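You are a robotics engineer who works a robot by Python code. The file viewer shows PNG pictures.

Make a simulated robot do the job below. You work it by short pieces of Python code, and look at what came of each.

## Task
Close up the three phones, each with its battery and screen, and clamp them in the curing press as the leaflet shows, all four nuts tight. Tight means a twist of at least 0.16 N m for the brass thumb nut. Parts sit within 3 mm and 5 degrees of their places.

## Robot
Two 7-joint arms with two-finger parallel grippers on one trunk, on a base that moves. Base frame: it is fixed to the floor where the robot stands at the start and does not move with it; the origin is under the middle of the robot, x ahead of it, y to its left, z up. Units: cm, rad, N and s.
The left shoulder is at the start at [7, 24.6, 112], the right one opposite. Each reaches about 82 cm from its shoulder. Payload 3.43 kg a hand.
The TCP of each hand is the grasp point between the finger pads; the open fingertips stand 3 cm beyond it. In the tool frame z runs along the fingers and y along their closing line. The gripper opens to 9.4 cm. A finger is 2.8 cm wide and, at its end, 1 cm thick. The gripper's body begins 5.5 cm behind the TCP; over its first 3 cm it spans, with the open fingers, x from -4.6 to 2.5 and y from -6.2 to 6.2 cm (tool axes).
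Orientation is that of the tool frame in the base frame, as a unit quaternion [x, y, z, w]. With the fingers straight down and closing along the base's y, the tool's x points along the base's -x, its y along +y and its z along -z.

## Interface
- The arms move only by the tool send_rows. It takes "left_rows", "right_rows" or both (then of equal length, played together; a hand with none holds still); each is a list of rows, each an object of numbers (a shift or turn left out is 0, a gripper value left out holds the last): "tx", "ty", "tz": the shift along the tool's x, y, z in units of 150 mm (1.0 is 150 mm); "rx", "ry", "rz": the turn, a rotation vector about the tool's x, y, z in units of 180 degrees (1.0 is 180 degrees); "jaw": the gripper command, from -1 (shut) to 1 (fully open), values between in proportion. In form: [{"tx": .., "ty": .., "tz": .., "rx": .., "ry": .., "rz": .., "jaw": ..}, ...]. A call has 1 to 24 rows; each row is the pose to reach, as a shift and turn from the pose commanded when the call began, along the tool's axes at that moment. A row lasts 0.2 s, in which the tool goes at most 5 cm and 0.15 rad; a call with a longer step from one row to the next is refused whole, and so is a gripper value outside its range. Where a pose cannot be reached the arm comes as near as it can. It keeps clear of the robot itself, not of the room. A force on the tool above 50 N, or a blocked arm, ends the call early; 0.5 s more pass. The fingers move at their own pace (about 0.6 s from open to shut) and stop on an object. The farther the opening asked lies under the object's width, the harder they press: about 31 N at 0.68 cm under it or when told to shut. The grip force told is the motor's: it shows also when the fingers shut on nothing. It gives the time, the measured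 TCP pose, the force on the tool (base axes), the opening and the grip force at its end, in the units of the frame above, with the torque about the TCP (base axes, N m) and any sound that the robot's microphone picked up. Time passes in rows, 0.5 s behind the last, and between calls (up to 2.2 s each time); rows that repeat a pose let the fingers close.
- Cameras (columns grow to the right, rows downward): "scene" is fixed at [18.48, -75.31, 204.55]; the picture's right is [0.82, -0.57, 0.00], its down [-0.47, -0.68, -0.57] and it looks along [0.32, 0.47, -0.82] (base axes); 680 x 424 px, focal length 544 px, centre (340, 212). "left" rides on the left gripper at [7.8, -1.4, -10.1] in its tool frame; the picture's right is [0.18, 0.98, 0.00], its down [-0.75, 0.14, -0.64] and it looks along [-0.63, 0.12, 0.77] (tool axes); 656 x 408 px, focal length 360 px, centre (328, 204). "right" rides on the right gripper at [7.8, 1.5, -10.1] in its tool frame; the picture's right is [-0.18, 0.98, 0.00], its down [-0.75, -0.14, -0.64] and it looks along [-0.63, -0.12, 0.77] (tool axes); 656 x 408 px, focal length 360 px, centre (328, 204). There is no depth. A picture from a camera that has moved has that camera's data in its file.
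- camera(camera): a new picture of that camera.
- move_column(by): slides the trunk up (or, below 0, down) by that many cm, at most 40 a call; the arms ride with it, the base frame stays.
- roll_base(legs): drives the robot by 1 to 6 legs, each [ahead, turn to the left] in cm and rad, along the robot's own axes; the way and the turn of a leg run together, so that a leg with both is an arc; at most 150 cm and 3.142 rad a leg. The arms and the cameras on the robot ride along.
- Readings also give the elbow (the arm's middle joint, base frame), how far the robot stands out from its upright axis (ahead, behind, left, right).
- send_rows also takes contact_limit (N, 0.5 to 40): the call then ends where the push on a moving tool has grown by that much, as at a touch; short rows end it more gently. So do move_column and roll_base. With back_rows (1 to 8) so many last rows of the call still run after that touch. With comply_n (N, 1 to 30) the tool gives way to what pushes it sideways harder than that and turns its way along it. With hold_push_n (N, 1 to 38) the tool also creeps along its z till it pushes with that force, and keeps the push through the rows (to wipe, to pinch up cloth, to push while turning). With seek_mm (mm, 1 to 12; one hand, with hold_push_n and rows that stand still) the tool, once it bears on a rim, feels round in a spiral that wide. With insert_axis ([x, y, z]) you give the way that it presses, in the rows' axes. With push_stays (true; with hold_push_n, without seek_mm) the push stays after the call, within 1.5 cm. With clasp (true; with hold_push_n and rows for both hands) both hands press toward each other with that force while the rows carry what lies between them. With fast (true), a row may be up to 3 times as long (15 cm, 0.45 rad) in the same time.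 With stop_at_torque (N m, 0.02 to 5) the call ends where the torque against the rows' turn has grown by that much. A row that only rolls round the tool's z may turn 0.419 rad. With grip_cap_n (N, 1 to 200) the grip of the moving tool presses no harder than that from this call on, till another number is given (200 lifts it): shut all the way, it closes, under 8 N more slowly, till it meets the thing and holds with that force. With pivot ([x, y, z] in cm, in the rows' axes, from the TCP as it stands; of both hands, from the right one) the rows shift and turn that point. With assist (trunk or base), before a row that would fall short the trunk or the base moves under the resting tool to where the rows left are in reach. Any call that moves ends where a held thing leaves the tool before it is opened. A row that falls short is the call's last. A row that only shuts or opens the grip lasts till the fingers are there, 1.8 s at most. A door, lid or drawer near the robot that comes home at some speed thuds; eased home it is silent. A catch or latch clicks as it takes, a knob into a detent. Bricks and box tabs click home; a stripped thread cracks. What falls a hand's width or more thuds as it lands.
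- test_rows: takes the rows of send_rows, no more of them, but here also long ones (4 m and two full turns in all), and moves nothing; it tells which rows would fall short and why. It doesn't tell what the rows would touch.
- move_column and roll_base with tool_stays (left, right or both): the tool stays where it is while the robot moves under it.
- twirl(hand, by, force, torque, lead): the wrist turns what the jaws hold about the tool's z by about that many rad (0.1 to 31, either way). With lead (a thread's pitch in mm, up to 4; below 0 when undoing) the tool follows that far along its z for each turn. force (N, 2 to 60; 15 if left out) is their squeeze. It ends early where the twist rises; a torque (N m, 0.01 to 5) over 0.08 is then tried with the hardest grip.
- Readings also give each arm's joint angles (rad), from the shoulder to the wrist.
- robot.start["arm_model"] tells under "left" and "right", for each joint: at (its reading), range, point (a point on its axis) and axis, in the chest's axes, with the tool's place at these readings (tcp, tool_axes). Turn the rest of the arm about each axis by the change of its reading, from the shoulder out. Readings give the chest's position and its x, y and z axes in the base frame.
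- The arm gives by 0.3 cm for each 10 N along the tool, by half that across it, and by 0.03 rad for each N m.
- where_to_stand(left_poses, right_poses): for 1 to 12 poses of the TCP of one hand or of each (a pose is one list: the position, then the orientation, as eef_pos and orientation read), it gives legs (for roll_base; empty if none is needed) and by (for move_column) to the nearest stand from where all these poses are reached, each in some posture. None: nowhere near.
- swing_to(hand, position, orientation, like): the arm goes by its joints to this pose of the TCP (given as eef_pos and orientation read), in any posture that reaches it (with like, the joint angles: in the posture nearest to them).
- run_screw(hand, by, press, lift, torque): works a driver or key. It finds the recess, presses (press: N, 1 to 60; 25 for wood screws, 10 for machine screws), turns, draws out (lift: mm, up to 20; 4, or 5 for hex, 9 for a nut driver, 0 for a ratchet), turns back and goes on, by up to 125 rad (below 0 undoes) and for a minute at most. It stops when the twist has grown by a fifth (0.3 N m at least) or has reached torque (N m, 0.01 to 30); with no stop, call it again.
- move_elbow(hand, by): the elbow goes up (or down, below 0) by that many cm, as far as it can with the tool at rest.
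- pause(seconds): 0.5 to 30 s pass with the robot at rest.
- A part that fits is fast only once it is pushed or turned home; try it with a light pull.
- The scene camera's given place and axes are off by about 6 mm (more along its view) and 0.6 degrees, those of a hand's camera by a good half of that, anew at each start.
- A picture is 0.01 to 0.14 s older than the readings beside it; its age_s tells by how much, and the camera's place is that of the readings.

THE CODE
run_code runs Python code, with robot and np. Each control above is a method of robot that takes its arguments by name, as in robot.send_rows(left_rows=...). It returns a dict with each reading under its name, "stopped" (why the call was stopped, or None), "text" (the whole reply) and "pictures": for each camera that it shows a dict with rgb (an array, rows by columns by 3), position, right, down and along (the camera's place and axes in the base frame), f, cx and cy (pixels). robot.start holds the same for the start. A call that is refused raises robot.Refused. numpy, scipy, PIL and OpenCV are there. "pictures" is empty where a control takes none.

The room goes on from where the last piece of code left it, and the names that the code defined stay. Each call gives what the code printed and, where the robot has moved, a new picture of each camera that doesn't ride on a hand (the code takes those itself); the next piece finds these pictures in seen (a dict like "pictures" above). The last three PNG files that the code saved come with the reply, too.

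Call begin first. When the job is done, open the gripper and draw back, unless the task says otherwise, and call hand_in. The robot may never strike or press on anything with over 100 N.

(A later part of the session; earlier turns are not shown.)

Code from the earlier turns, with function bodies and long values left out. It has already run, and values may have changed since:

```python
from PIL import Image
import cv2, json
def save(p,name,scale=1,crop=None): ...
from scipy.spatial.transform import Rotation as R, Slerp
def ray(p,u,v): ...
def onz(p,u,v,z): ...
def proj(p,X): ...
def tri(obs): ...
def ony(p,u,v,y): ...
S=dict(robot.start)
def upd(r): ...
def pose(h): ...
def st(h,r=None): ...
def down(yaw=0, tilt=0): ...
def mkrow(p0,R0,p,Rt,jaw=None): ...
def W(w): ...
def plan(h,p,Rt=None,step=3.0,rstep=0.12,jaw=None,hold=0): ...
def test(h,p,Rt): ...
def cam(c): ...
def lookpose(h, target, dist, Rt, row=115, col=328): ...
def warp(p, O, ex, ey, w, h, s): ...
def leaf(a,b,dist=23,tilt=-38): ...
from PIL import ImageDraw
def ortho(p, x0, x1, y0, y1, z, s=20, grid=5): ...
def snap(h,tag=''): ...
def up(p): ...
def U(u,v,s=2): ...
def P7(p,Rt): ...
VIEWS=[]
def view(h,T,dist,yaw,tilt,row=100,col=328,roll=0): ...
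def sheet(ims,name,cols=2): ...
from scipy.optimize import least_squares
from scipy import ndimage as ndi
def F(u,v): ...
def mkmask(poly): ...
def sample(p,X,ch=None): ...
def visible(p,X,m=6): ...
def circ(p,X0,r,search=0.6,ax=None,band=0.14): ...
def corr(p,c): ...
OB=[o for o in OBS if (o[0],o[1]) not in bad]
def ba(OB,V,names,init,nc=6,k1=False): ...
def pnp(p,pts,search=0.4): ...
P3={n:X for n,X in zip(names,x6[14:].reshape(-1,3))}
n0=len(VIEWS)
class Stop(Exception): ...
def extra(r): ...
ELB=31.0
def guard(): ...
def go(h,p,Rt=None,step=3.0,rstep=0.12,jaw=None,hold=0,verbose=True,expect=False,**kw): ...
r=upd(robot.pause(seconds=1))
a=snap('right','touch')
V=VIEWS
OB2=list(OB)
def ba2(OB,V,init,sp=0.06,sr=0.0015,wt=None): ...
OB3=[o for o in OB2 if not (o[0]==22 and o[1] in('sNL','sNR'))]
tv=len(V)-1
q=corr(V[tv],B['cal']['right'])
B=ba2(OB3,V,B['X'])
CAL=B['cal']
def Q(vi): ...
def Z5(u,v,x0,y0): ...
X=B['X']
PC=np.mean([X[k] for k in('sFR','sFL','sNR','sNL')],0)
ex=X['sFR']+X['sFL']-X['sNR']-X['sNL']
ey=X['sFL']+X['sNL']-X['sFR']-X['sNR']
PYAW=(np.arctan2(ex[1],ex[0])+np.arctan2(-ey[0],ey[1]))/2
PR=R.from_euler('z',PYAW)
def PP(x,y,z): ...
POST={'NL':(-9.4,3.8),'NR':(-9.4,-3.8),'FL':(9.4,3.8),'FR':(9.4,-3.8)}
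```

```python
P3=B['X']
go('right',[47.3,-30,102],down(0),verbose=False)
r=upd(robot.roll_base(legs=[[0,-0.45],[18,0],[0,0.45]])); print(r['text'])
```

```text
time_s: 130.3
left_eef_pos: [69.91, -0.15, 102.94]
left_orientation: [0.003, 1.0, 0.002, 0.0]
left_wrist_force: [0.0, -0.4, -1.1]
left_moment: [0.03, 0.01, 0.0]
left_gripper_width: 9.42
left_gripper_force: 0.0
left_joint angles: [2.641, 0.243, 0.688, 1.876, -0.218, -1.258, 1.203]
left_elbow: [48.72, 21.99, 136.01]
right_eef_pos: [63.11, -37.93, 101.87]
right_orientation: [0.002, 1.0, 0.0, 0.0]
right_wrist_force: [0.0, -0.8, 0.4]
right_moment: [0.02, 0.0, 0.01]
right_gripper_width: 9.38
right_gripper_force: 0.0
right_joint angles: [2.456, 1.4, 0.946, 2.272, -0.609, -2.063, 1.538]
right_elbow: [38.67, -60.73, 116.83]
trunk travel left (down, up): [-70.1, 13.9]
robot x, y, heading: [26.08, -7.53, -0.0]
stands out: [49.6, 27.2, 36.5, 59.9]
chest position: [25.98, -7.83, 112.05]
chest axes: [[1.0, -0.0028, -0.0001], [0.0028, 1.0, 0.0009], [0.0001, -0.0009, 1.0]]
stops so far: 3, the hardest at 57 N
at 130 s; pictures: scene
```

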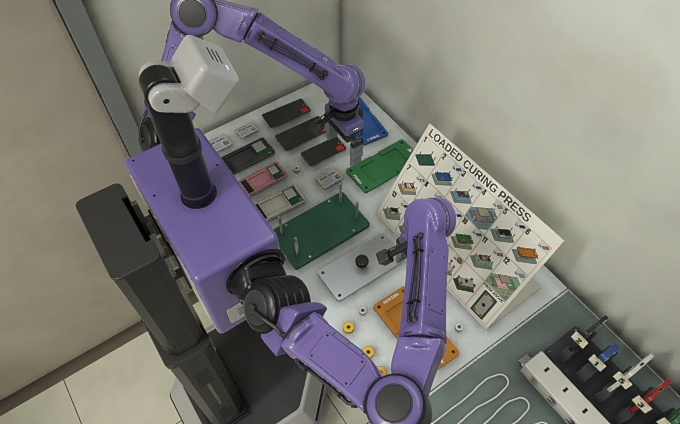

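```python
def snap(h,tag=''):
    p=dict(cam(h)); p['h']=h; p['tag']=tag; p['tcp']=pose(h); p['raw']={k:p[k] for k in('position','right','down','along')}
    return corr(p,CAL[h])
def view(h,T,dist,yaw,tilt,row=100,col=328,roll=0,zmin=95):
    Rt=down(yaw,tilt)*R.from_euler('x',roll,degrees=True)
    p=lookpose(h,T,dist,Rt,row=row,col=col)
    assert p[2]>zmin, p
    go(h,p,Rt,hold=3,verbose=False)
    return snap(h)
a=view('left',[90,22,81],32,0,-5,row=110); st('left'); print(S['left_elbow'])
b=view('left',[88,-4,81],32,-50,-10,row=110); st('left'); print(S['left_elbow'])
save(up(a),'a.png',2); save(up(b),'b.png',2)
```

```text
elbow guard 31.3 -> [51.32, 29.1, 131.12]
left pos [82.92, 20.67, 99.21] q [0.0, 0.999, -0.001, 0.042] F [-0.6, 0.9, 1.2] M [-0.01, -0.02, -0.03] w 9.42 gf 0.1 stop None
[51.32, 29.1, 131.12]
left pos [81.54, 2.07, 98.63] q [0.418, 0.904, -0.037, 0.081] F [-0.5, 0.1, 0.0] M [-0.05, 0.02, 0.01] w 9.42 gf 0.1 stop None
[54.9, 24.05, 129.65]
at 139 s; pictures: scene, a.png, b.png
```

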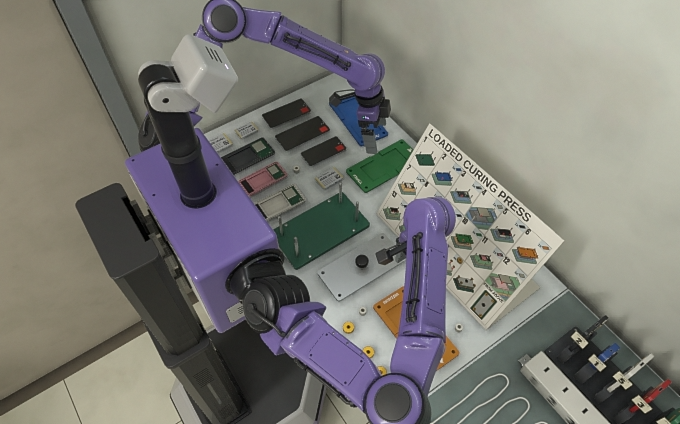

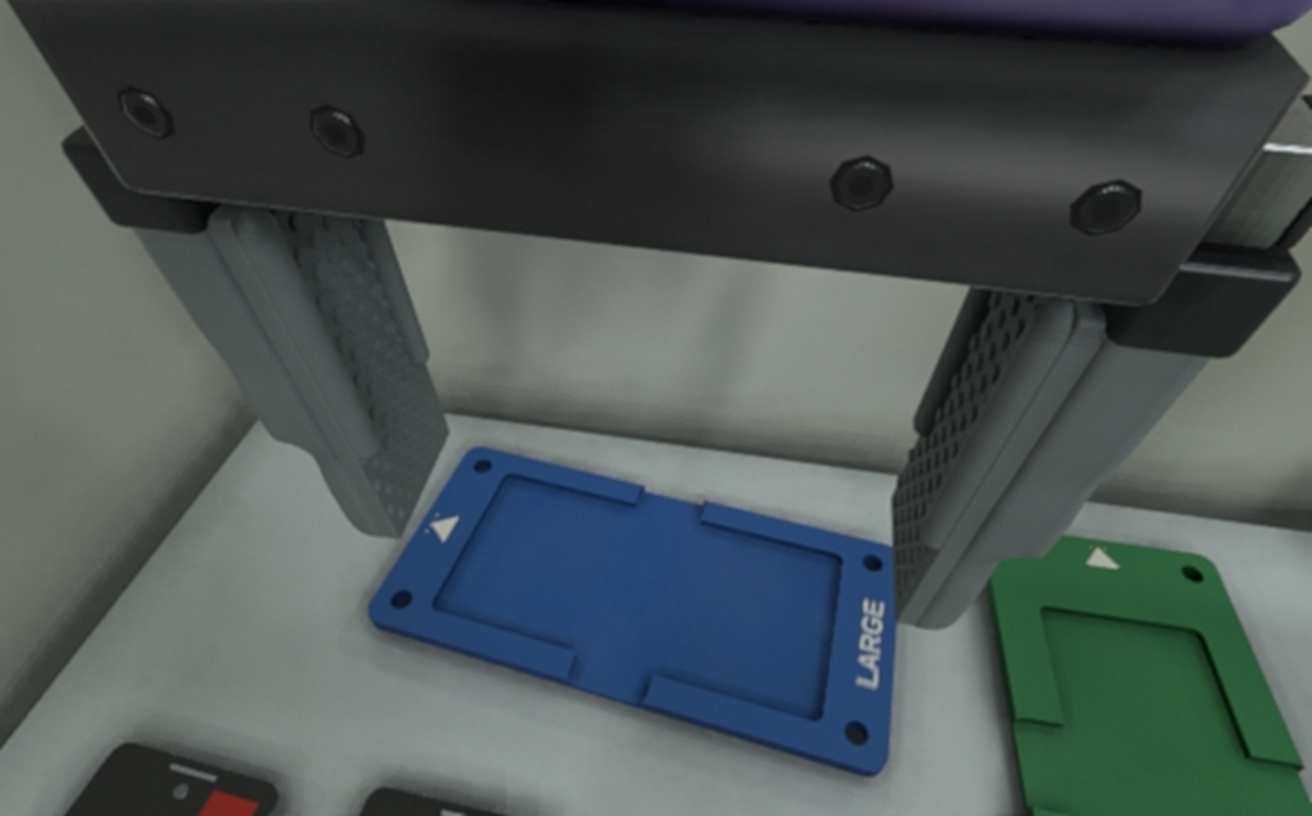

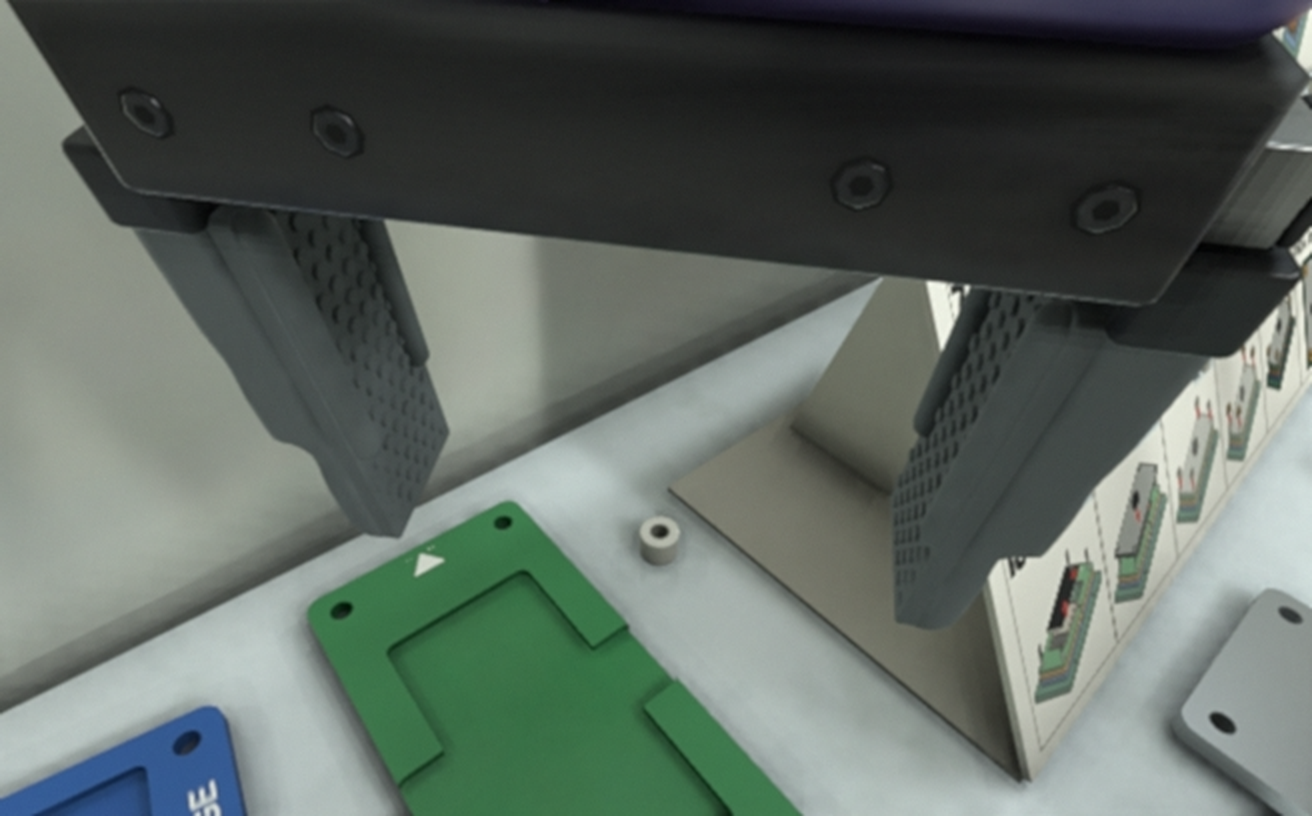

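```python
print('spacer4',onz(b,*U(659,530),81.55),'leaflet corners',onz(b,*U(1027,779),80.1),onz(b,*U(670,489),80.2))
SP4=onz(b,*U(659,530),81.55)
def rigid2(A,Bp):
    A=np.array(A,float);Bp=np.array(Bp,float); a=A-A.mean(0); b_=Bp-Bp.mean(0)
    th=np.arctan2((a[:,0]*b_[:,1]-a[:,1]*b_[:,0]).sum(),(a*b_).sum()); M=np.array([[np.cos(th),-np.sin(th)],[np.sin(th),np.cos(th)]])
    t=Bp.mean(0)-M@A.mean(0); return t,np.degrees(th),(A@M.T+t-Bp), np.sqrt((b_**2).sum()/(a**2).sum())
HZ=81.13
hs={'NL':(857,733),'NR':(872,563),'FL':(401,599),'FR':(483,466)}
cs={k:circ(a,onz(a,*U(*v),HZ),0.44,0.25) for k,v in hs.items()}
for k in cs: print(k,cs[k])
t,yw,e,sc=rigid2([POST[k] for k in cs],[cs[k][0][:2] for k in cs]); print(t,yw,e,sc)
BT=(t,yw)
def local(p,c,yaw,z,L,Wd,s=40,grid=1,lines=None):
    # rectified picture in the part's frame; part +x is to the right, +y up
    ex=np.array([np.cos(np.radians(yaw)),np.sin(np.radians(yaw)),0]); ey=np.array([-ex[1],ex[0],0])
    im=warp(p,np.array([c[0],c[1],z])-ex*L/2+ey*Wd/2,ex,-ey,L,Wd,s)
    I=Image.fromarray(im);d=ImageDraw.Draw(I,'RGBA')
    if grid:
        for x in np.arange(-np.floor(L/2),L/2,grid):
            d.line([((x+L/2)*s,0),((x+L/2)*s,I.height)],fill=(255,255,0,50));d.text(((x+L/2)*s+2,2),f'{x:g}',fill=(255,0,0,255))
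        for y in np.arange(-np.floor(Wd/2),Wd/2,grid):
            d.line([(0,(Wd/2-y)*s),(I.width,(Wd/2-y)*s)],fill=(255,255,0,50));d.text((2,(Wd/2-y)*s),f'{y:g}',fill=(255,0,0,255))
    for (x0,x1,y0,y1) in (lines or []):
        d.rectangle([(x0+L/2)*s,(Wd/2-y1)*s,(x1+L/2)*s,(Wd/2-y0)*s],outline=(255,0,0,200))
    return np.array(I)
save(local(a,t,yw,HZ,28,14,50),'a.png')
```

```text
spacer4 [90.582 -6.55  81.55 ] leaflet corners [ 74.18  -10.407  80.1  ] [93.163 -9.498 80.2  ]
NL (array([86.036, 13.448, 81.13 ]), np.float64(0.4264393771209287), 0.005355578547795928, 149.10421752929688)
NR (array([93.602, 12.595, 81.13 ]), np.float64(0.4133350411175917), 0.007110927411487039, 133.10865783691406)
FL (array([88.132, 32.147, 81.13 ]), np.float64(0.4203821344879737), 0.0067895394063135295, 126.70402526855469)
FR (array([95.691, 31.288, 81.13 ]), np.float64(0.4155452667205898), 0.009391487084754405, 103.28121948242188)
[90.865 22.37 ] 83.6033560914691 [[ 0.006  0.003]
 [-0.008  0.01 ]
 [ 0.004 -0.013]
 [-0.002 -0.   ]] 1.000800144494123
at 139 s; pictures: a.png
```

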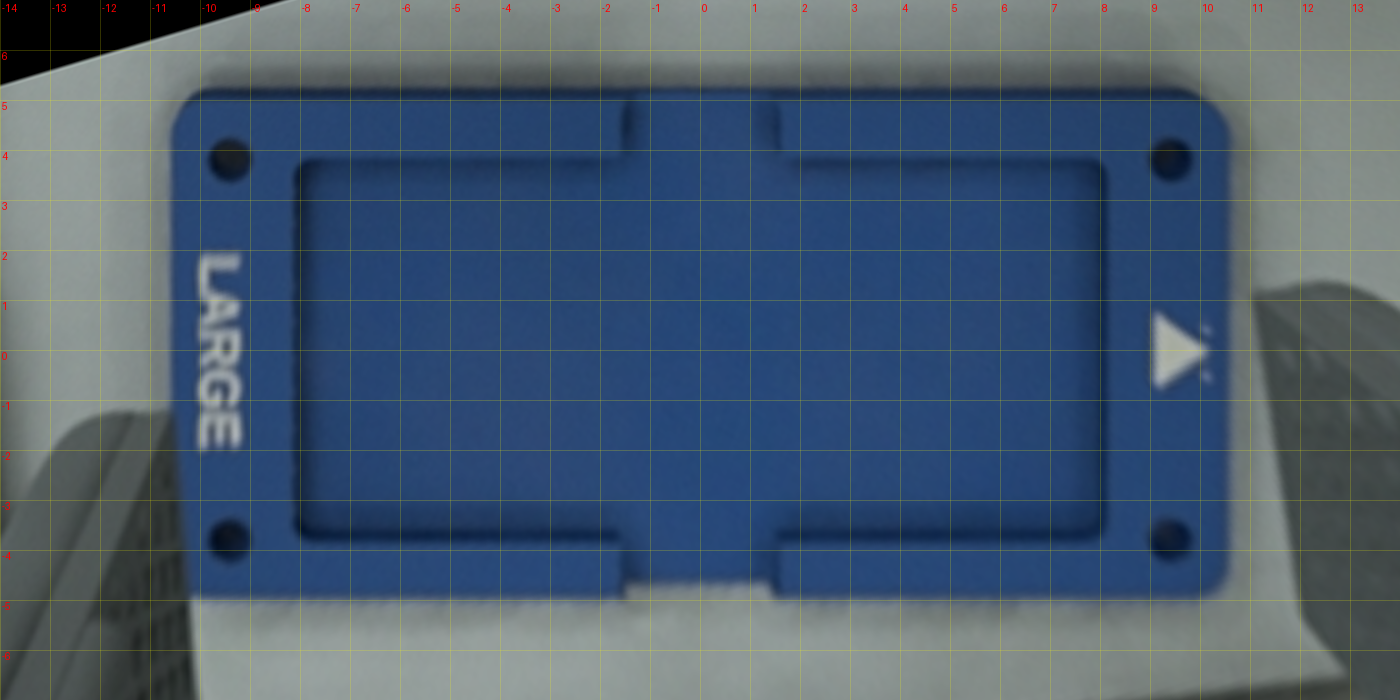

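```python
def rel(h,d=(0,0,0),rv=(0,0,0),step=1.0,rstep=0.1,jaw=None,hold=0,verbose=True,expect=False,about=None,**kw):
    # shift d and turn rv (rad) in base axes, from the commanded pose
    p0,R0=pose(h); d=np.array(d,float); rv=np.array(rv,float)
    n=max(1,int(np.ceil(max(np.linalg.norm(d)/step,np.linalg.norm(rv)/rstep)-1e-9)))
    assert n+hold<=24,n
    rows=[]
    for i in range(1,n+1):
        Ri=R.from_rotvec(rv*i/n); di=d*i/n
        if about is not None: di=di+Ri.apply(p0-np.array(about))-(p0-np.array(about))
        rows.append(mkrow(p0,R0,p0+di,Ri*R0,jaw))
    r=upd(robot.send_rows(**{h+'_rows':rows+[rows[-1]]*hold},**kw))
    ex=[l[:110] for l in extra(r) if not l.startswith('stops so far')]
    if ex: print(ex)
    if verbose: st(h)
    if r['stopped'] and not expect: raise Stop(r['stopped'])
    return r
def st(h,r=None):
    p,Rt=pose(h); e=(Rt*down(0).inv()).as_euler('xyz',degrees=True)
    print(h,'pos',S[h+'_eef_pos'],'rpy',np.round(e,2),'F',S[h+'_wrist_force'],'M',S[h+'_moment'],'w',S[h+'_gripper_width'],'gf',S[h+'_gripper_force'])
def mf(h,t=1.0):
    r=upd(robot.pause(seconds=t)); ex=[l for l in extra(r) if not l.startswith('stops so far')]
    if ex: print(ex)
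    return np.array(r[h+'_mean force'])
def jaw(h,w,n=4,**kw):
    r=upd(robot.send_rows(**{h+'_rows':[dict(jaw=W(w))]*n},**kw)); ex=[l[:150] for l in extra(r) if not l.startswith('stops so far')]
    if ex: print(ex)
    st(h); return r
def L2W(c,yaw,x,y,z=0): return np.array([c[0],c[1],z])+R.from_euler('z',yaw,degrees=True).apply([x,y,0])
G=L2W(*BT,-9.36,0); print(G)
go('left',[84,12,98],down(BT[1]-90),jaw=W(4.0),verbose=False)
go('left',[G[0],G[1],90],down(BT[1]-90),hold=2)
go('left',[G[0],G[1],85.5],down(BT[1]-90),hold=3,step=1.5)
a=snap('left'); save(up(a),'a.png',2); print(S['left_joint angles'],S['left_elbow'])
```

```text
[89.823 13.068  0.   ]
left pos [89.93, 12.88, 89.81] rpy [ 0.12 -0.11 -6.54] F [-0.9, 0.2, -0.8] M [-0.02, 0.04, 0.02] w 4.06 gf 0.0
left pos [89.85, 13.14, 85.51] rpy [ 0.13 -0.22 -6.54] F [0.4, -0.1, -0.5] M [-0.03, -0.04, 0.01] w 4.06 gf 0.1
[1.93, 0.195, 0.456, 1.025, -0.255, -1.21, 0.541] [60.81, 21.12, 119.52]
at 145 s; pictures: scene, a.png
```

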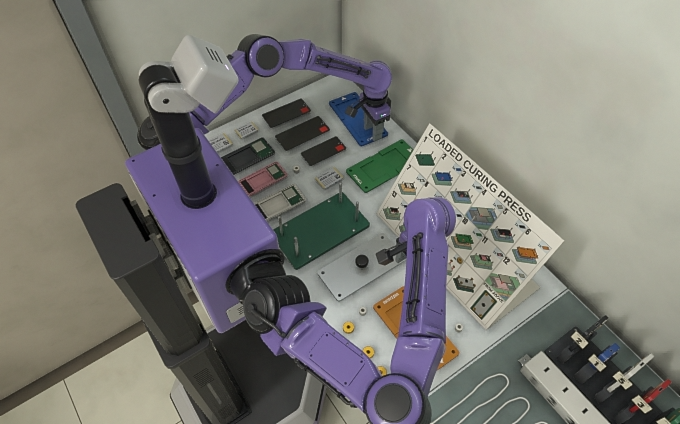

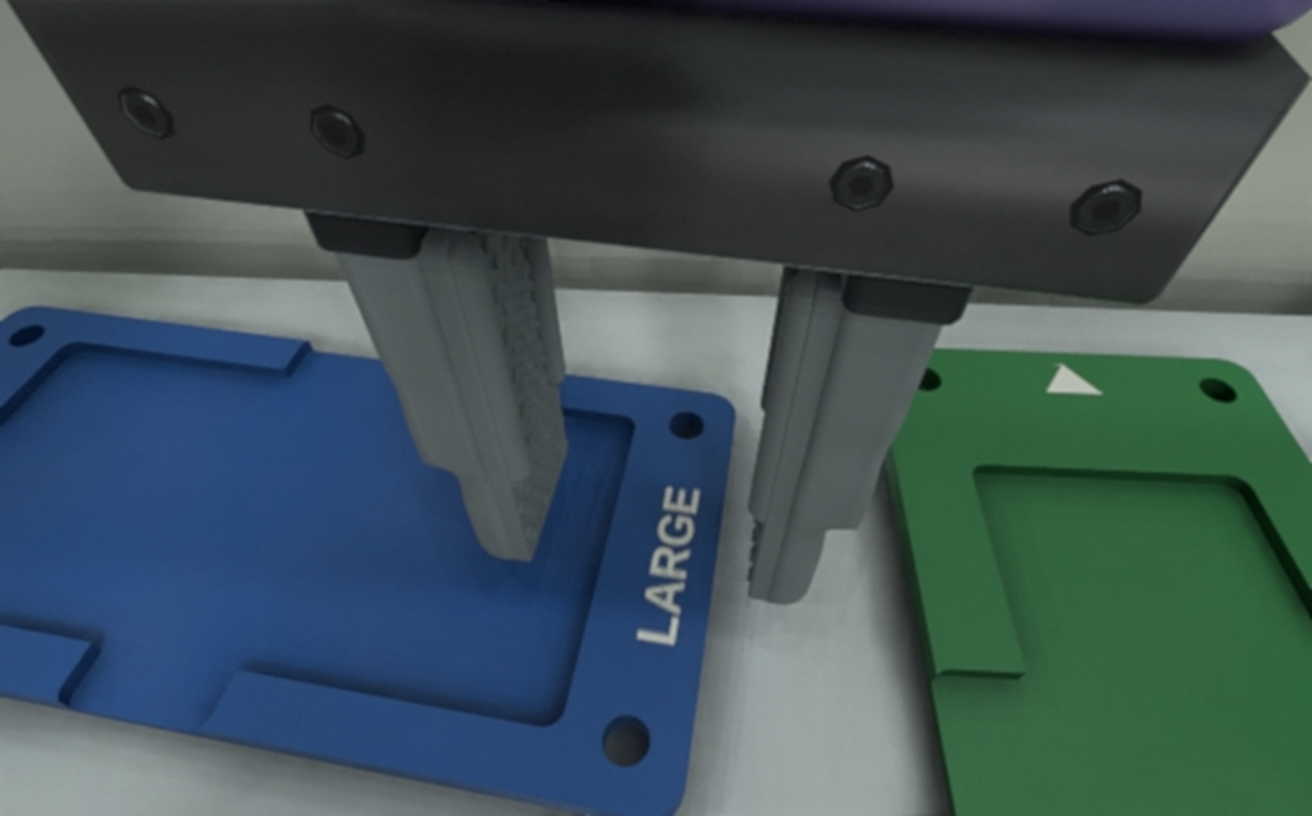

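```python
f0=mf('left'); m0=S['left_moment']; print(f0)
rel('left',(0,0,-1.2),step=0.6)
rel('left',(0,0,-1.0),step=0.08,contact_limit=2.5,expect=True)
print(mf('left'))
rel('left',(0,0,0.03),hold=1)
jaw('left',2.7); jaw('left',0,n=5)
print(mf('left'))
a=snap('left')
rel('left',(0,0,1.5),step=0.3,hold=2)
print(mf('left',2),S['left_moment'])
b=snap('left'); sheet([up(a),up(b)],'a.png'); save(up(b),'b.png',2)
```

```text
[-0.06 -0.27 -0.01]
left pos [89.82, 13.23, 84.19] rpy [ 0.12 -0.11 -6.54] F [0.7, -0.2, -0.1] M [0.01, -0.01, -0.04] w 4.06 gf 0.2
['stopped in row 13 (left hand): the force on the tool changed by as much as was asked; the commanded pose now l']
left pos [89.93, 13.19, 83.68] rpy [ 0.24 -0.1  -6.54] F [-0.1, -0.1, 0.0] M [-0.02, 0.0, -0.02] w 4.06 gf 0.1
[-0.02 -0.3   0.21]
left pos [89.93, 13.2, 83.68] rpy [ 0.12 -0.11 -6.54] F [-0.4, -0.5, -0.2] M [0.01, 0.01, 0.02] w 4.06 gf 0.0
left pos [89.94, 13.24, 83.69] rpy [ 0.12 -0.11 -6.54] F [-0.2, -0.8, -0.7] M [-0.04, 0.04, 0.0] w 2.76 gf 0.6
left pos [89.85, 13.24, 83.74] rpy [ 0.12 -0.11 -6.54] F [-0.1, 1.2, 0.4] M [0.0, 0.01, 0.0] w 2.39 gf 31.3
[0.   0.7  0.34]
left pos [89.88, 13.28, 85.04] rpy [-0.22 -0.13 -6.54] F [-0.7, 0.0, -1.4] M [-0.18, 0.01, -0.01] w 2.39 gf 30.8
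[-0.05 -0.13 -1.61] [-0.13, 0.02, -0.01]
at 158 s; pictures: scene, a.png, b.png
```

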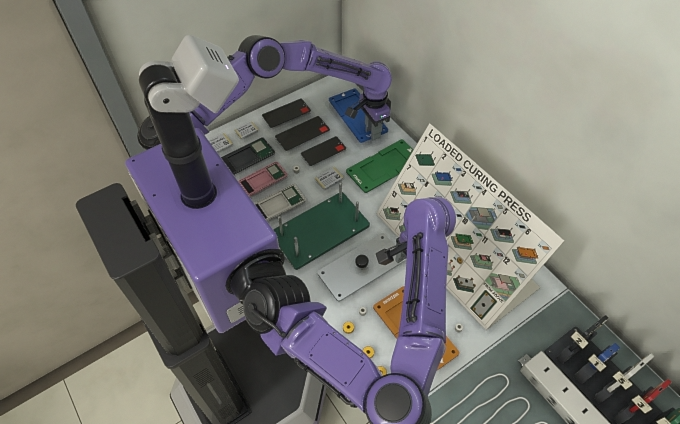

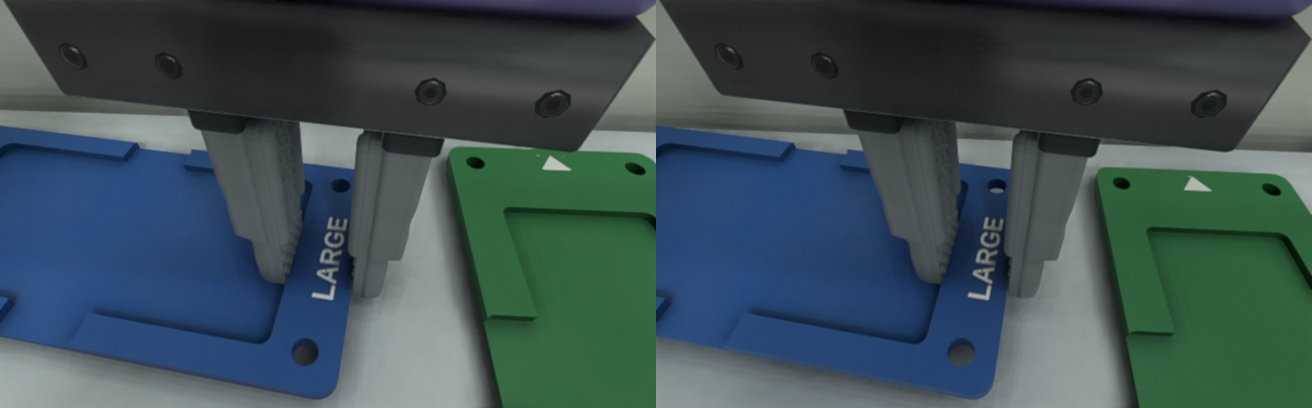

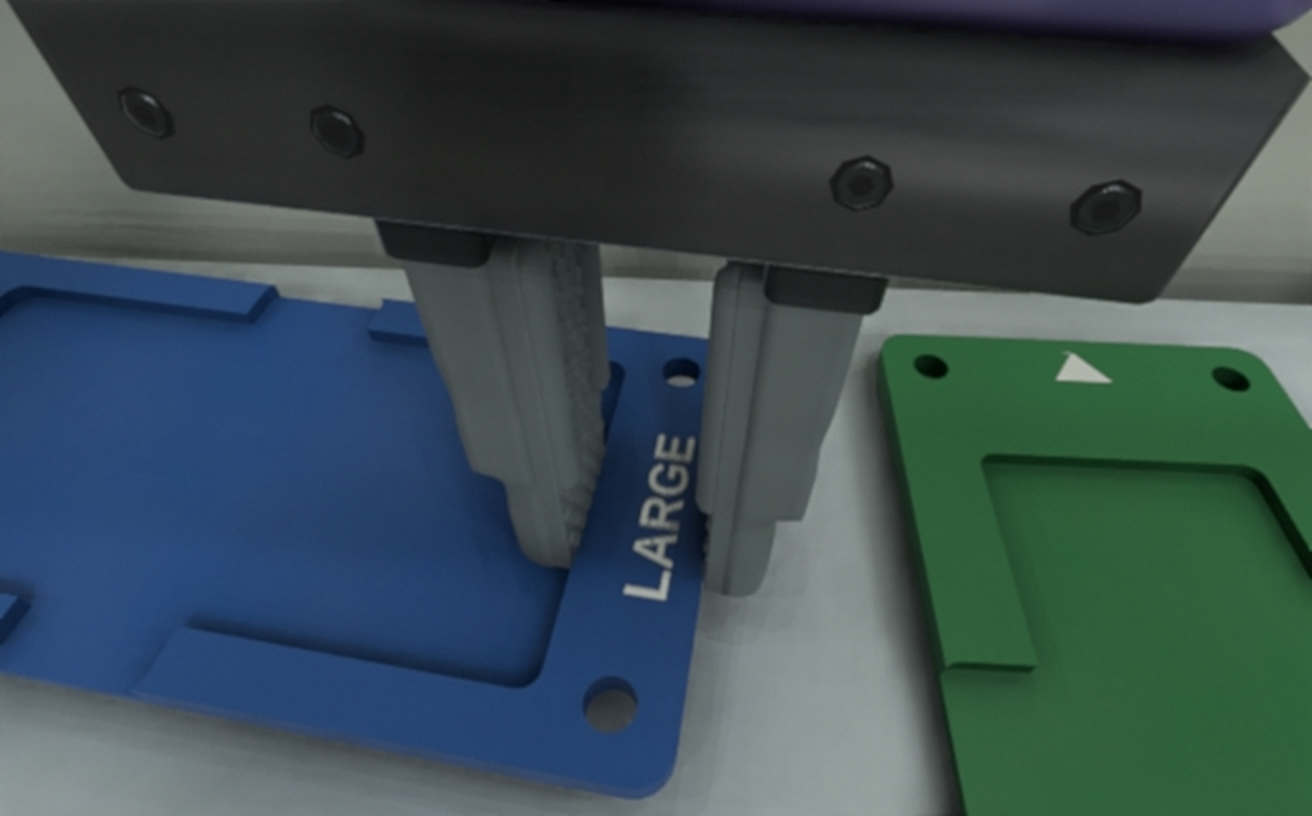

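```python
def shift(p1,p2,box):
    g=lambda p:cv2.cvtColor(np.ascontiguousarray(up(p)),cv2.COLOR_RGB2GRAY).astype(np.float32)[box[1]:box[3],box[0]:box[2]]
    M=np.eye(2,3,dtype=np.float32)
    cc,M=cv2.findTransformECC(g(p1),g(p2),M,cv2.MOTION_TRANSLATION,(3,100,1e-6),None,3)
    return M[:,2]
print(mf('left',10))
c=snap('left')
bx=(90,145,145,170)
print('a->b',shift(a,b,bx),shift(a,b,(285,335,325,370)),'b->c',shift(b,c,bx),shift(b,c,(285,335,325,370)))
```

```text
[ 0.05 -0.09 -1.44]
a->b [0.063 0.031] [-0.329 -2.308] b->c [ 0.218 -0.049] [-0.049 -0.016]
at 168 s; pictures: scene
```

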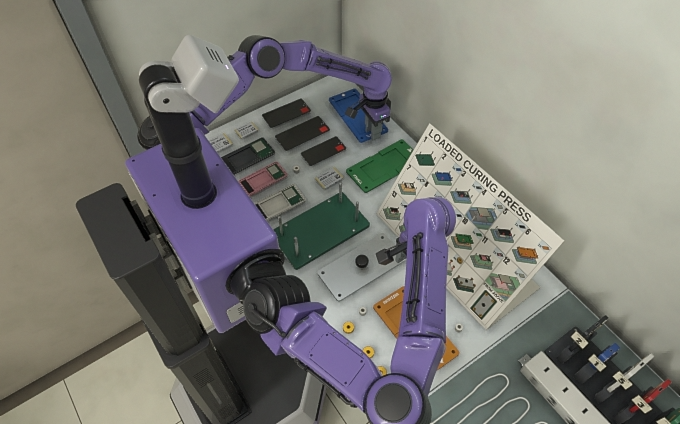

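```python
TRAY_IN=b
rel('left',(0,0,6),step=1.0,verbose=False)
go('left',[82,11,98],step=1.5,hold=1)
r=upd(robot.roll_base(legs=[[-17,0]])); print(r['robot x, y, heading'],extra(r),r['stopped']); st('left')
go('left',[58,6,98],down(-89.7),step=1.5,rstep=0.08,hold=1); print(S['left_elbow'],S['left_joint angles'])
go('left',[49.2,-5.75,96],down(-89.7),step=1.5,hold=3); print(S['left_elbow'],S['left_joint angles'])
a=snap('left'); save(up(a),'a.png',2)
print(mf('left'))
```

```text
left pos [82.08, 10.92, 97.94] rpy [-0.22 -0.13 -6.54] F [-0.1, -0.2, -2.1] M [-0.14, 0.0, -0.01] w 2.39 gf 31.2
[9.5, -7.65, -0.009] ['stops so far: 3, the hardest at 57 N'] None
left pos [65.87, 10.78, 97.81] rpy [-0.24  0.1  -6.65] F [0.2, -0.3, -1.0] M [-0.15, 0.06, -0.01] w 2.39 gf 30.7
left pos [57.98, 5.79, 98.27] rpy [  0.24   0.08 -89.68] F [-0.3, 0.4, -2.4] M [0.01, 0.16, -0.01] w 2.39 gf 30.6
[36.44, 28.69, 129.21] [2.374, 0.494, 0.761, 1.82, -0.55, -1.346, -0.291]
left pos [49.21, -5.75, 95.86] rpy [ -0.08   0.08 -89.76] F [-0.1, 0.2, -1.1] M [0.01, 0.12, 0.0] w 2.39 gf 30.4
[37.24, 20.74, 131.61] [2.396, 0.216, 0.89, 1.958, -0.534, -1.157, -0.021]
[ 0.   -0.13 -1.53]
at 183 s; pictures: scene, a.png
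```

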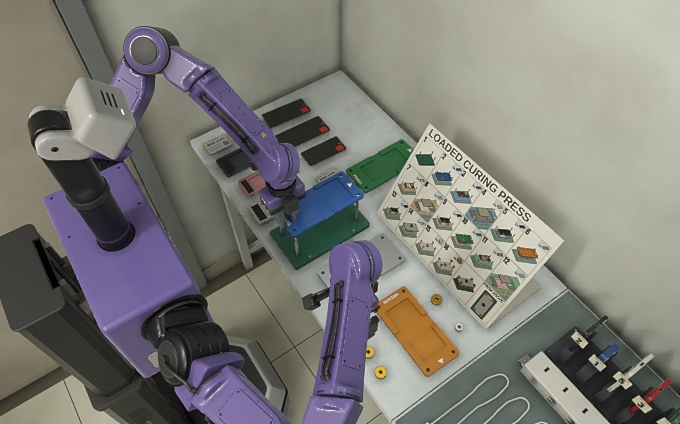

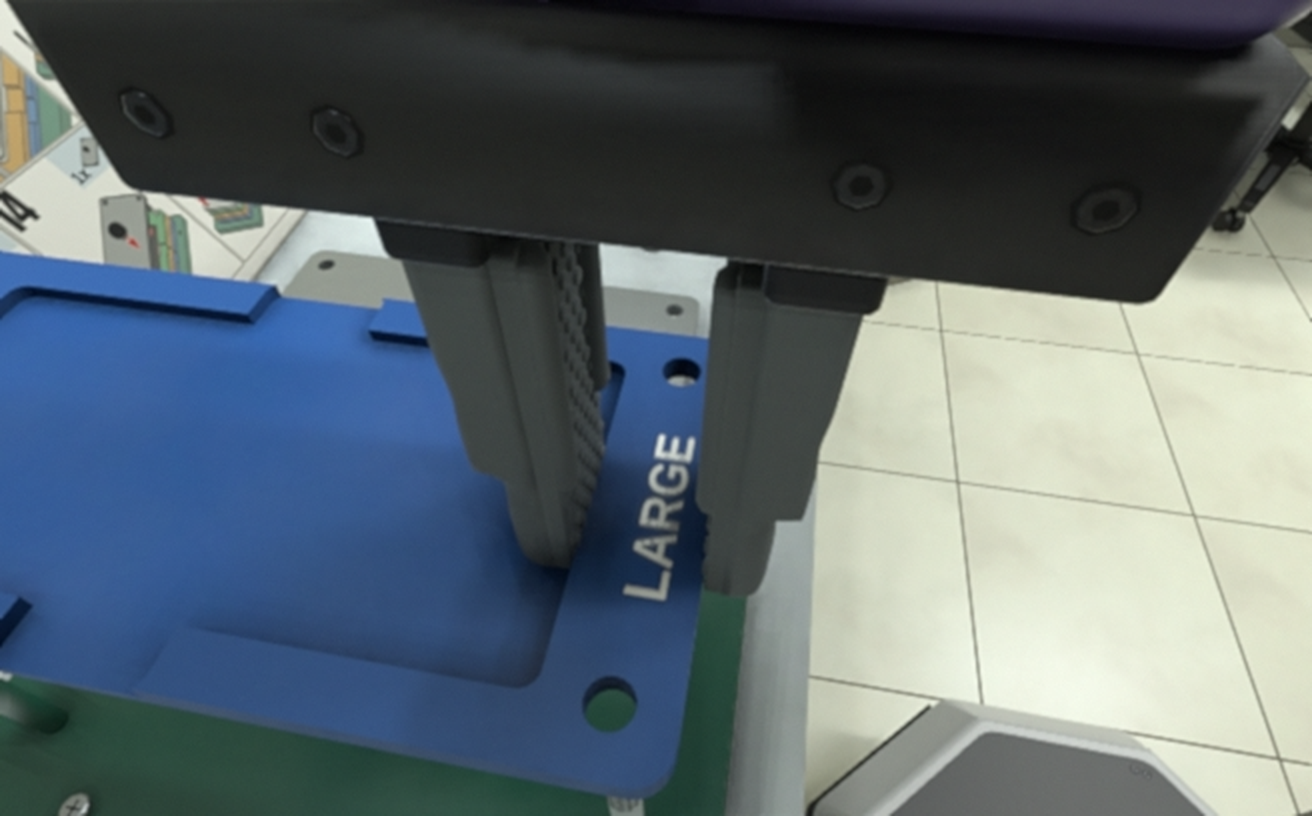

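```python
Rt=down(100,-18)
p=lookpose('right',[59,-7,89],33,Rt,row=85); print(p)
go('right',[55,-32,104],down(60,-10),jaw=1,verbose=False)
go('right',p,Rt,step=2,hold=3); print(S['right_elbow'])
b=snap('right'); save(up(b),'b.png',2)
```

```text
[ 59.996 -17.281 107.29 ]
right pos [60.07, -17.42, 107.13] rpy [ -0.06 -17.89 100.28] F [1.2, 0.7, -1.1] M [0.0, -0.02, 0.0] w 9.38 gf 0.1
[38.85, -48.12, 121.0]
at 188 s; pictures: scene, b.png
```

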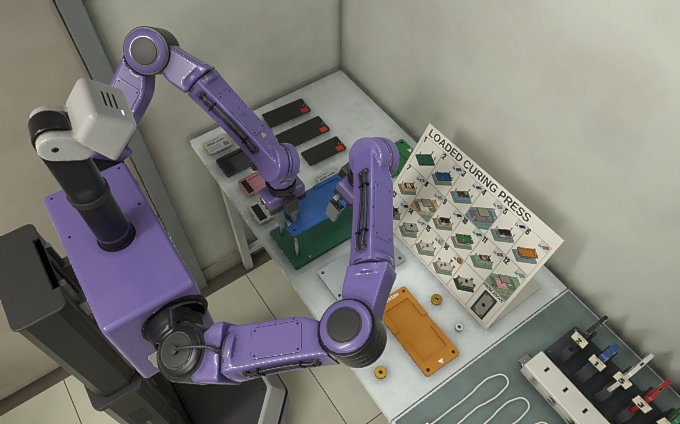

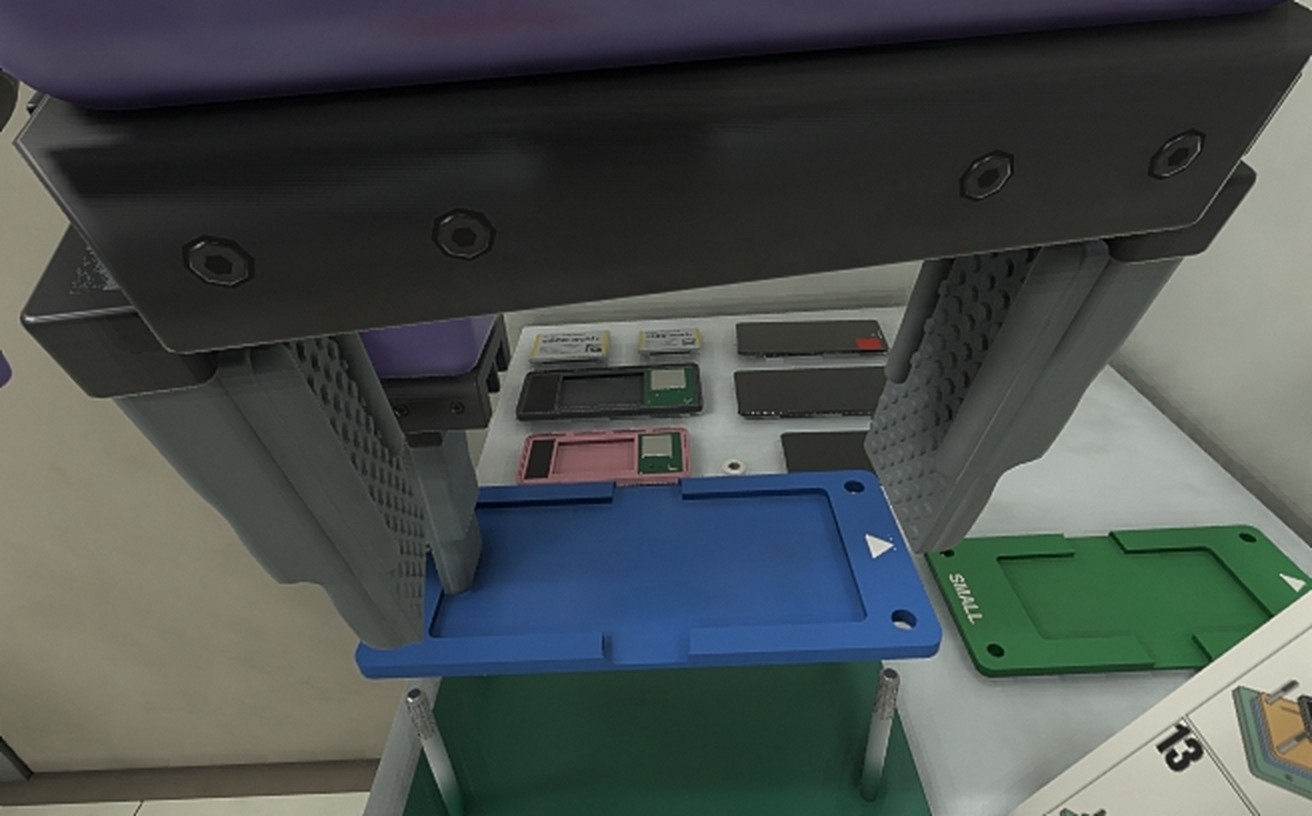

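```python
rel('left',(0,0,-1.7),step=0.5,hold=2)
go('right',[58.5,-15.5,105.5],down(100,-6),step=2,hold=3,jaw=-1)
b=snap('right'); save(up(b),'b.png',2)
a=snap('left'); save(up(a),'a.png',2)
```

```text
left pos [49.11, -5.82, 94.26] rpy [ -0.08   0.08 -89.76] F [0.7, -1.1, -1.5] M [0.01, 0.16, -0.02] w 2.39 gf 30.9
right pos [58.45, -15.51, 105.57] rpy [-0.01 -5.7  99.99] F [-0.9, 0.4, -1.1] M [-0.02, 0.03, -0.01] w 0.0 gf 23.0
at 190 s; pictures: scene, b.png, a.png
```

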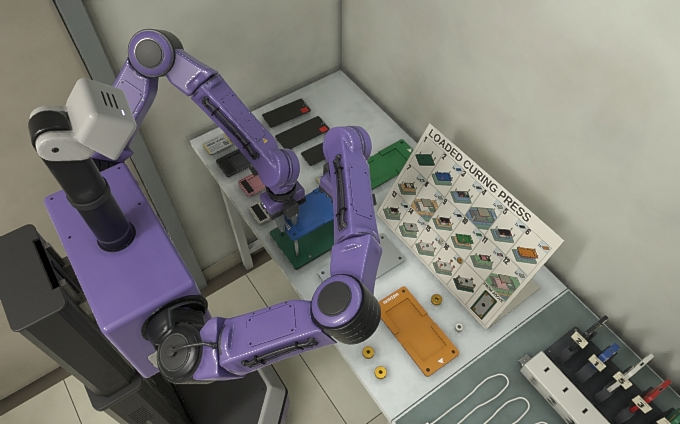

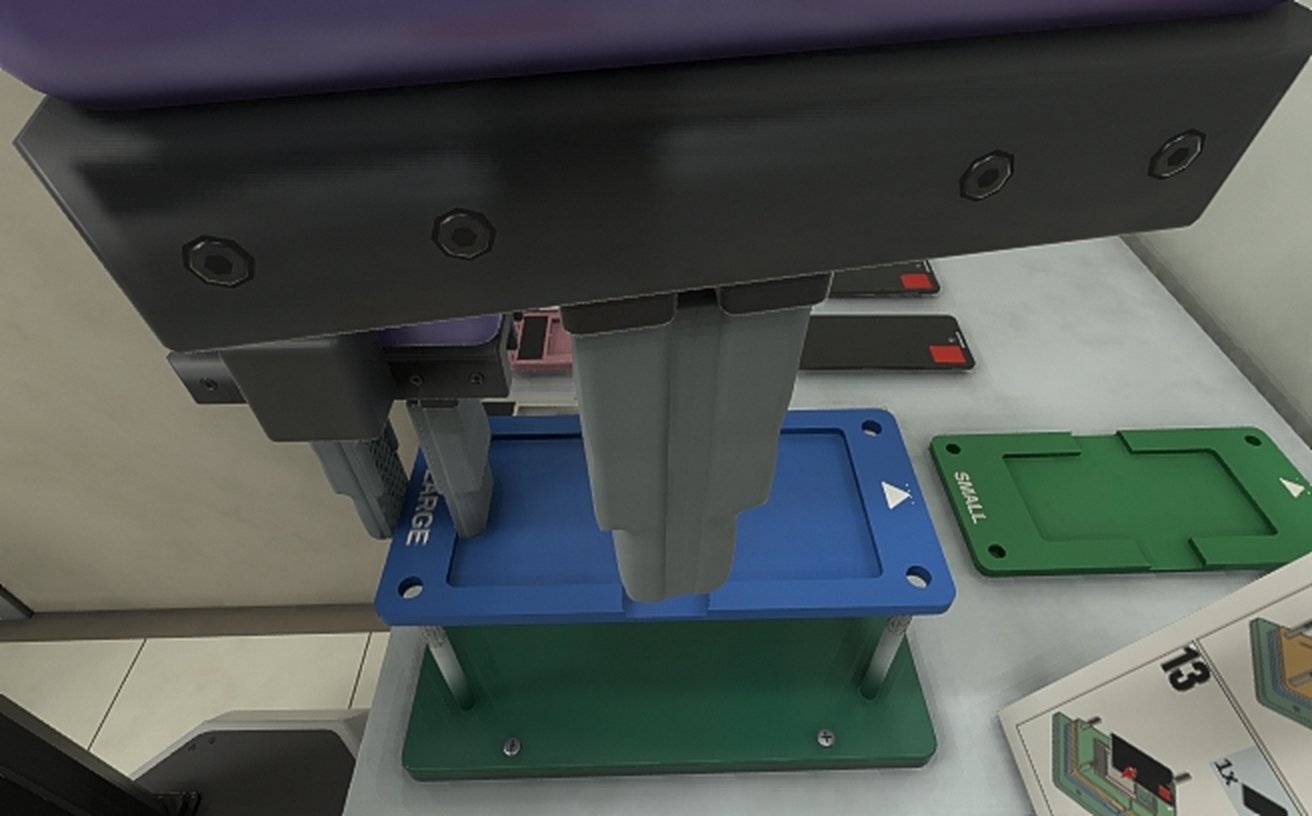

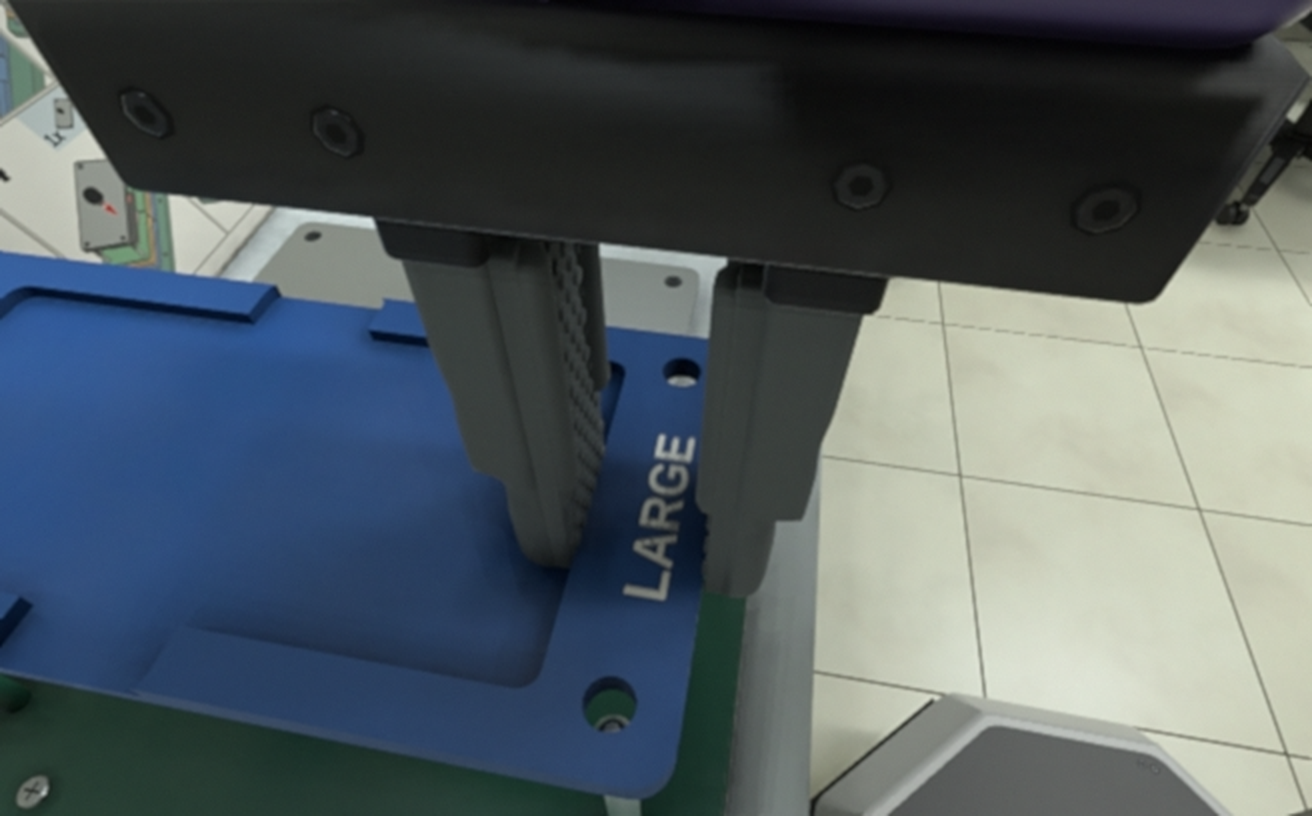

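```python
def hole(p,X0,r=0.45,ax=None,search=0.4):
    # outer rim of a hole in a plain surface: first edge coming from outside
    X0=np.array(X0,float); th=np.linspace(0,2*np.pi,48,endpoint=False)
    e1,e2=(np.array([1.,0,0]),np.array([0,1.,0])) if ax is None else ax
    D=np.cos(th)[:,None]*e1+np.sin(th)[:,None]*e2
    c=circ(p,X0,r,search,ax)[0]; rr=r
    for it in range(3):
        rs=np.linspace(rr+0.25,rr-0.16,42)
        s,_=sample(p,c+D[:,None,:]*rs[None,:,None])
        d=np.linalg.norm(s-s[:,:8].mean(1,keepdims=True),axis=-1)
        g=np.linalg.norm(np.gradient(ndi.gaussian_filter1d(s,1.5,axis=1),axis=1),axis=-1)
        re=[];wt=[]
        for gi in g:
            pk=[i for i in range(8,40) if gi[i]>=gi[i-1] and gi[i]>=gi[i+1] and gi[i]>0.3*gi.max()]
            if not pk: re.append(rr);wt.append(0);continue
            i=pk[0]; lo,hi=max(i-5,0),min(i+6,42); w=np.clip(gi[lo:hi]-0.6*gi[i],0,gi[i]*0.4)
            re.append((w*rs[lo:hi]).sum()/w.sum()); wt.append(1)
        re=np.array(re);wt=np.array(wt,float)
        f=lambda x:(x[0]*np.cos(th)+x[1]*np.sin(th)+x[2]-re)*wt
        x=least_squares(f,[0,0,rr],loss='cauchy',f_scale=0.02).x
        c=c+x[0]*e1+x[1]*e2; rr=x[2]
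    return c,rr,float(np.sqrt(np.mean(f(x)**2)))
def tile(p,c,rr,lab):
    t=warp(p,c+[1,1,0],[0,-1,0],[-1,0,0],2,2,70).copy(); cv2.circle(t,(70*16,70*16),int(round(rr*70*16)),(255,0,0),1,cv2.LINE_AA,4); cv2.putText(t,lab,(0,12),0,0.45,(255,255,0),1); return t
def partpts(x,pts): # x: offset of centre from press centre (press axes), z abs, rotvec
    return PP(x[0],x[1],x[2])+(PR*R.from_rotvec(x[3:6])).apply(pts)
def solve_part(views,x0,PTS=None,r=0.45,show='t.png',prior=(1,1,1,.05,.05,.05)):
    # views: list of (picture, fixed feature names, part hole names)
    PTS=PTS or {k:np.array([*v,0]) for k,v in POST.items()}
    x=np.array(x0,float); Dv=np.zeros((len(views),6))
    for it in range(2):
        obs=[];tl=[]
        for j,(p,fx,hl) in enumerate(views):
            q=corr(p,Dv[j])
            for k in fx:
                scr=k[0]=='s' and k[1]!='p'
                c,rr,e,_=circ(q,P3[k],0.37 if scr else 0.44,0.3 if it==0 else 0.1); obs.append((j,0,k,proj(q,c),0.3 if scr else 0.2)); tl.append(tile(q,c,rr,k))
            for k in hl:
                c,rr,e=hole(q,partpts(x,PTS[k]),r,search=0.5 if it==0 else 0.1); obs.append((j,1,k,proj(q,c),0.25)); tl.append(tile(q,c,rr,k+' %.2f'%rr))
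        def res(z,full=False):
            Qs=[corr(v[0],z[6+6*j:12+6*j]) for j,v in enumerate(views)]
            e=np.array([(proj(Qs[j],partpts(z[:6],PTS[k]) if m else P3[k])-uv)/(1 if full else sg) for j,m,k,uv,sg in obs])
            if full: return e
            Dd=z[6:].reshape(-1,6)
            return np.concatenate([e.ravel(),(Dd[:,:3]/0.0015).ravel(),(Dd[:,3:]/0.08).ravel(),(z[:6]-x0)/prior])
        s=least_squares(res,np.concatenate([x,Dv.ravel()]),x_scale='jac',loss='soft_l1',f_scale=2); x=s.x[:6]; Dv=s.x[6:].reshape(-1,6)
    sd=np.sqrt(np.diag(np.linalg.inv(s.jac.T@s.jac)))[:6]
    if show: sheet(tl,show,min(len(tl),8))
    print('pose',np.round(x[:3],3),'deg',np.round(np.degrees(x[3:]),2),'sd',np.round(sd[:3],3),np.round(np.degrees(sd[3:]),2),'maxres',np.abs(res(s.x,True)).max().round(2))
    print(' cam d',np.round(Dv[:,3:],2).tolist(),' holes',{k:np.round(PR.inv().apply(partpts(x,v)-PP(v[0],v[1],0)),2).tolist() for k,v in PTS.items()})
    return x
xt=solve_part([(b,['sNR','sFR','gR','gL'],['NR','FR','FL']),(a,['sFL','hNR','hFR'],['NL','NR'])],[0,0,91.6,0,0,0])
```

```text
pose [-0.016 -0.083 91.658] deg [ 0.17  0.16 -0.22] sd [0.017 0.023 0.03 ] [0.29 0.2  0.09] maxres 0.2
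 cam d [[0.03, 0.07, -0.05], [-0.06, -0.06, 0.03]]  holes {'NL': [-0.0, -0.05, 91.7], 'NR': [-0.03, -0.05, 91.67], 'FL': [-0.0, -0.12, 91.64], 'FR': [-0.03, -0.12, 91.62]}
at 190 s; pictures: t.png
```

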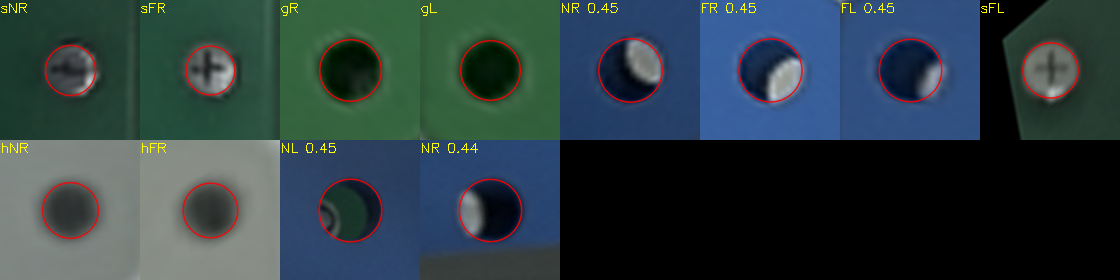

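```python
def align(h,x,dz=0,tilt=True,gain=1.0):
    c=PP(x[0],x[1],x[2]); d=-PR.apply([x[0],x[1],0])*gain; d[2]=dz
    rv=-PR.apply(x[3:6]*np.array([tilt,tilt,1]))*gain
    rel(h,d,rv,about=c,step=0.3,hold=3)
align('left',xt,-0.4,tilt=False)
b=snap('right');a=snap('left')
xt=solve_part([(b,['sNR','sFR','gR','gL'],['NR','FR','FL']),(a,['sFL','hNR','hFR'],['NL','NR'])],[0,0,91.25,0,0,0])
```

```text
left pos [49.16, -5.66, 93.74] rpy [ -0.08   0.08 -89.76] F [-0.6, -0.3, -1.5] M [0.01, 0.16, 0.0] w 2.39 gf 30.7
pose [-0.002 -0.018 91.312] deg [ 0.18  0.19 -0.25] sd [0.017 0.023 0.029] [0.29 0.2  0.09] maxres 0.22
 cam d [[0.04, 0.08, -0.03], [-0.05, 0.01, -0.08]]  holes {'NL': [0.01, 0.02, 91.35], 'NR': [-0.02, 0.02, 91.33], 'FL': [0.01, -0.06, 91.29], 'FR': [-0.02, -0.06, 91.27]}
at 192 s; pictures: scene, t.png
```

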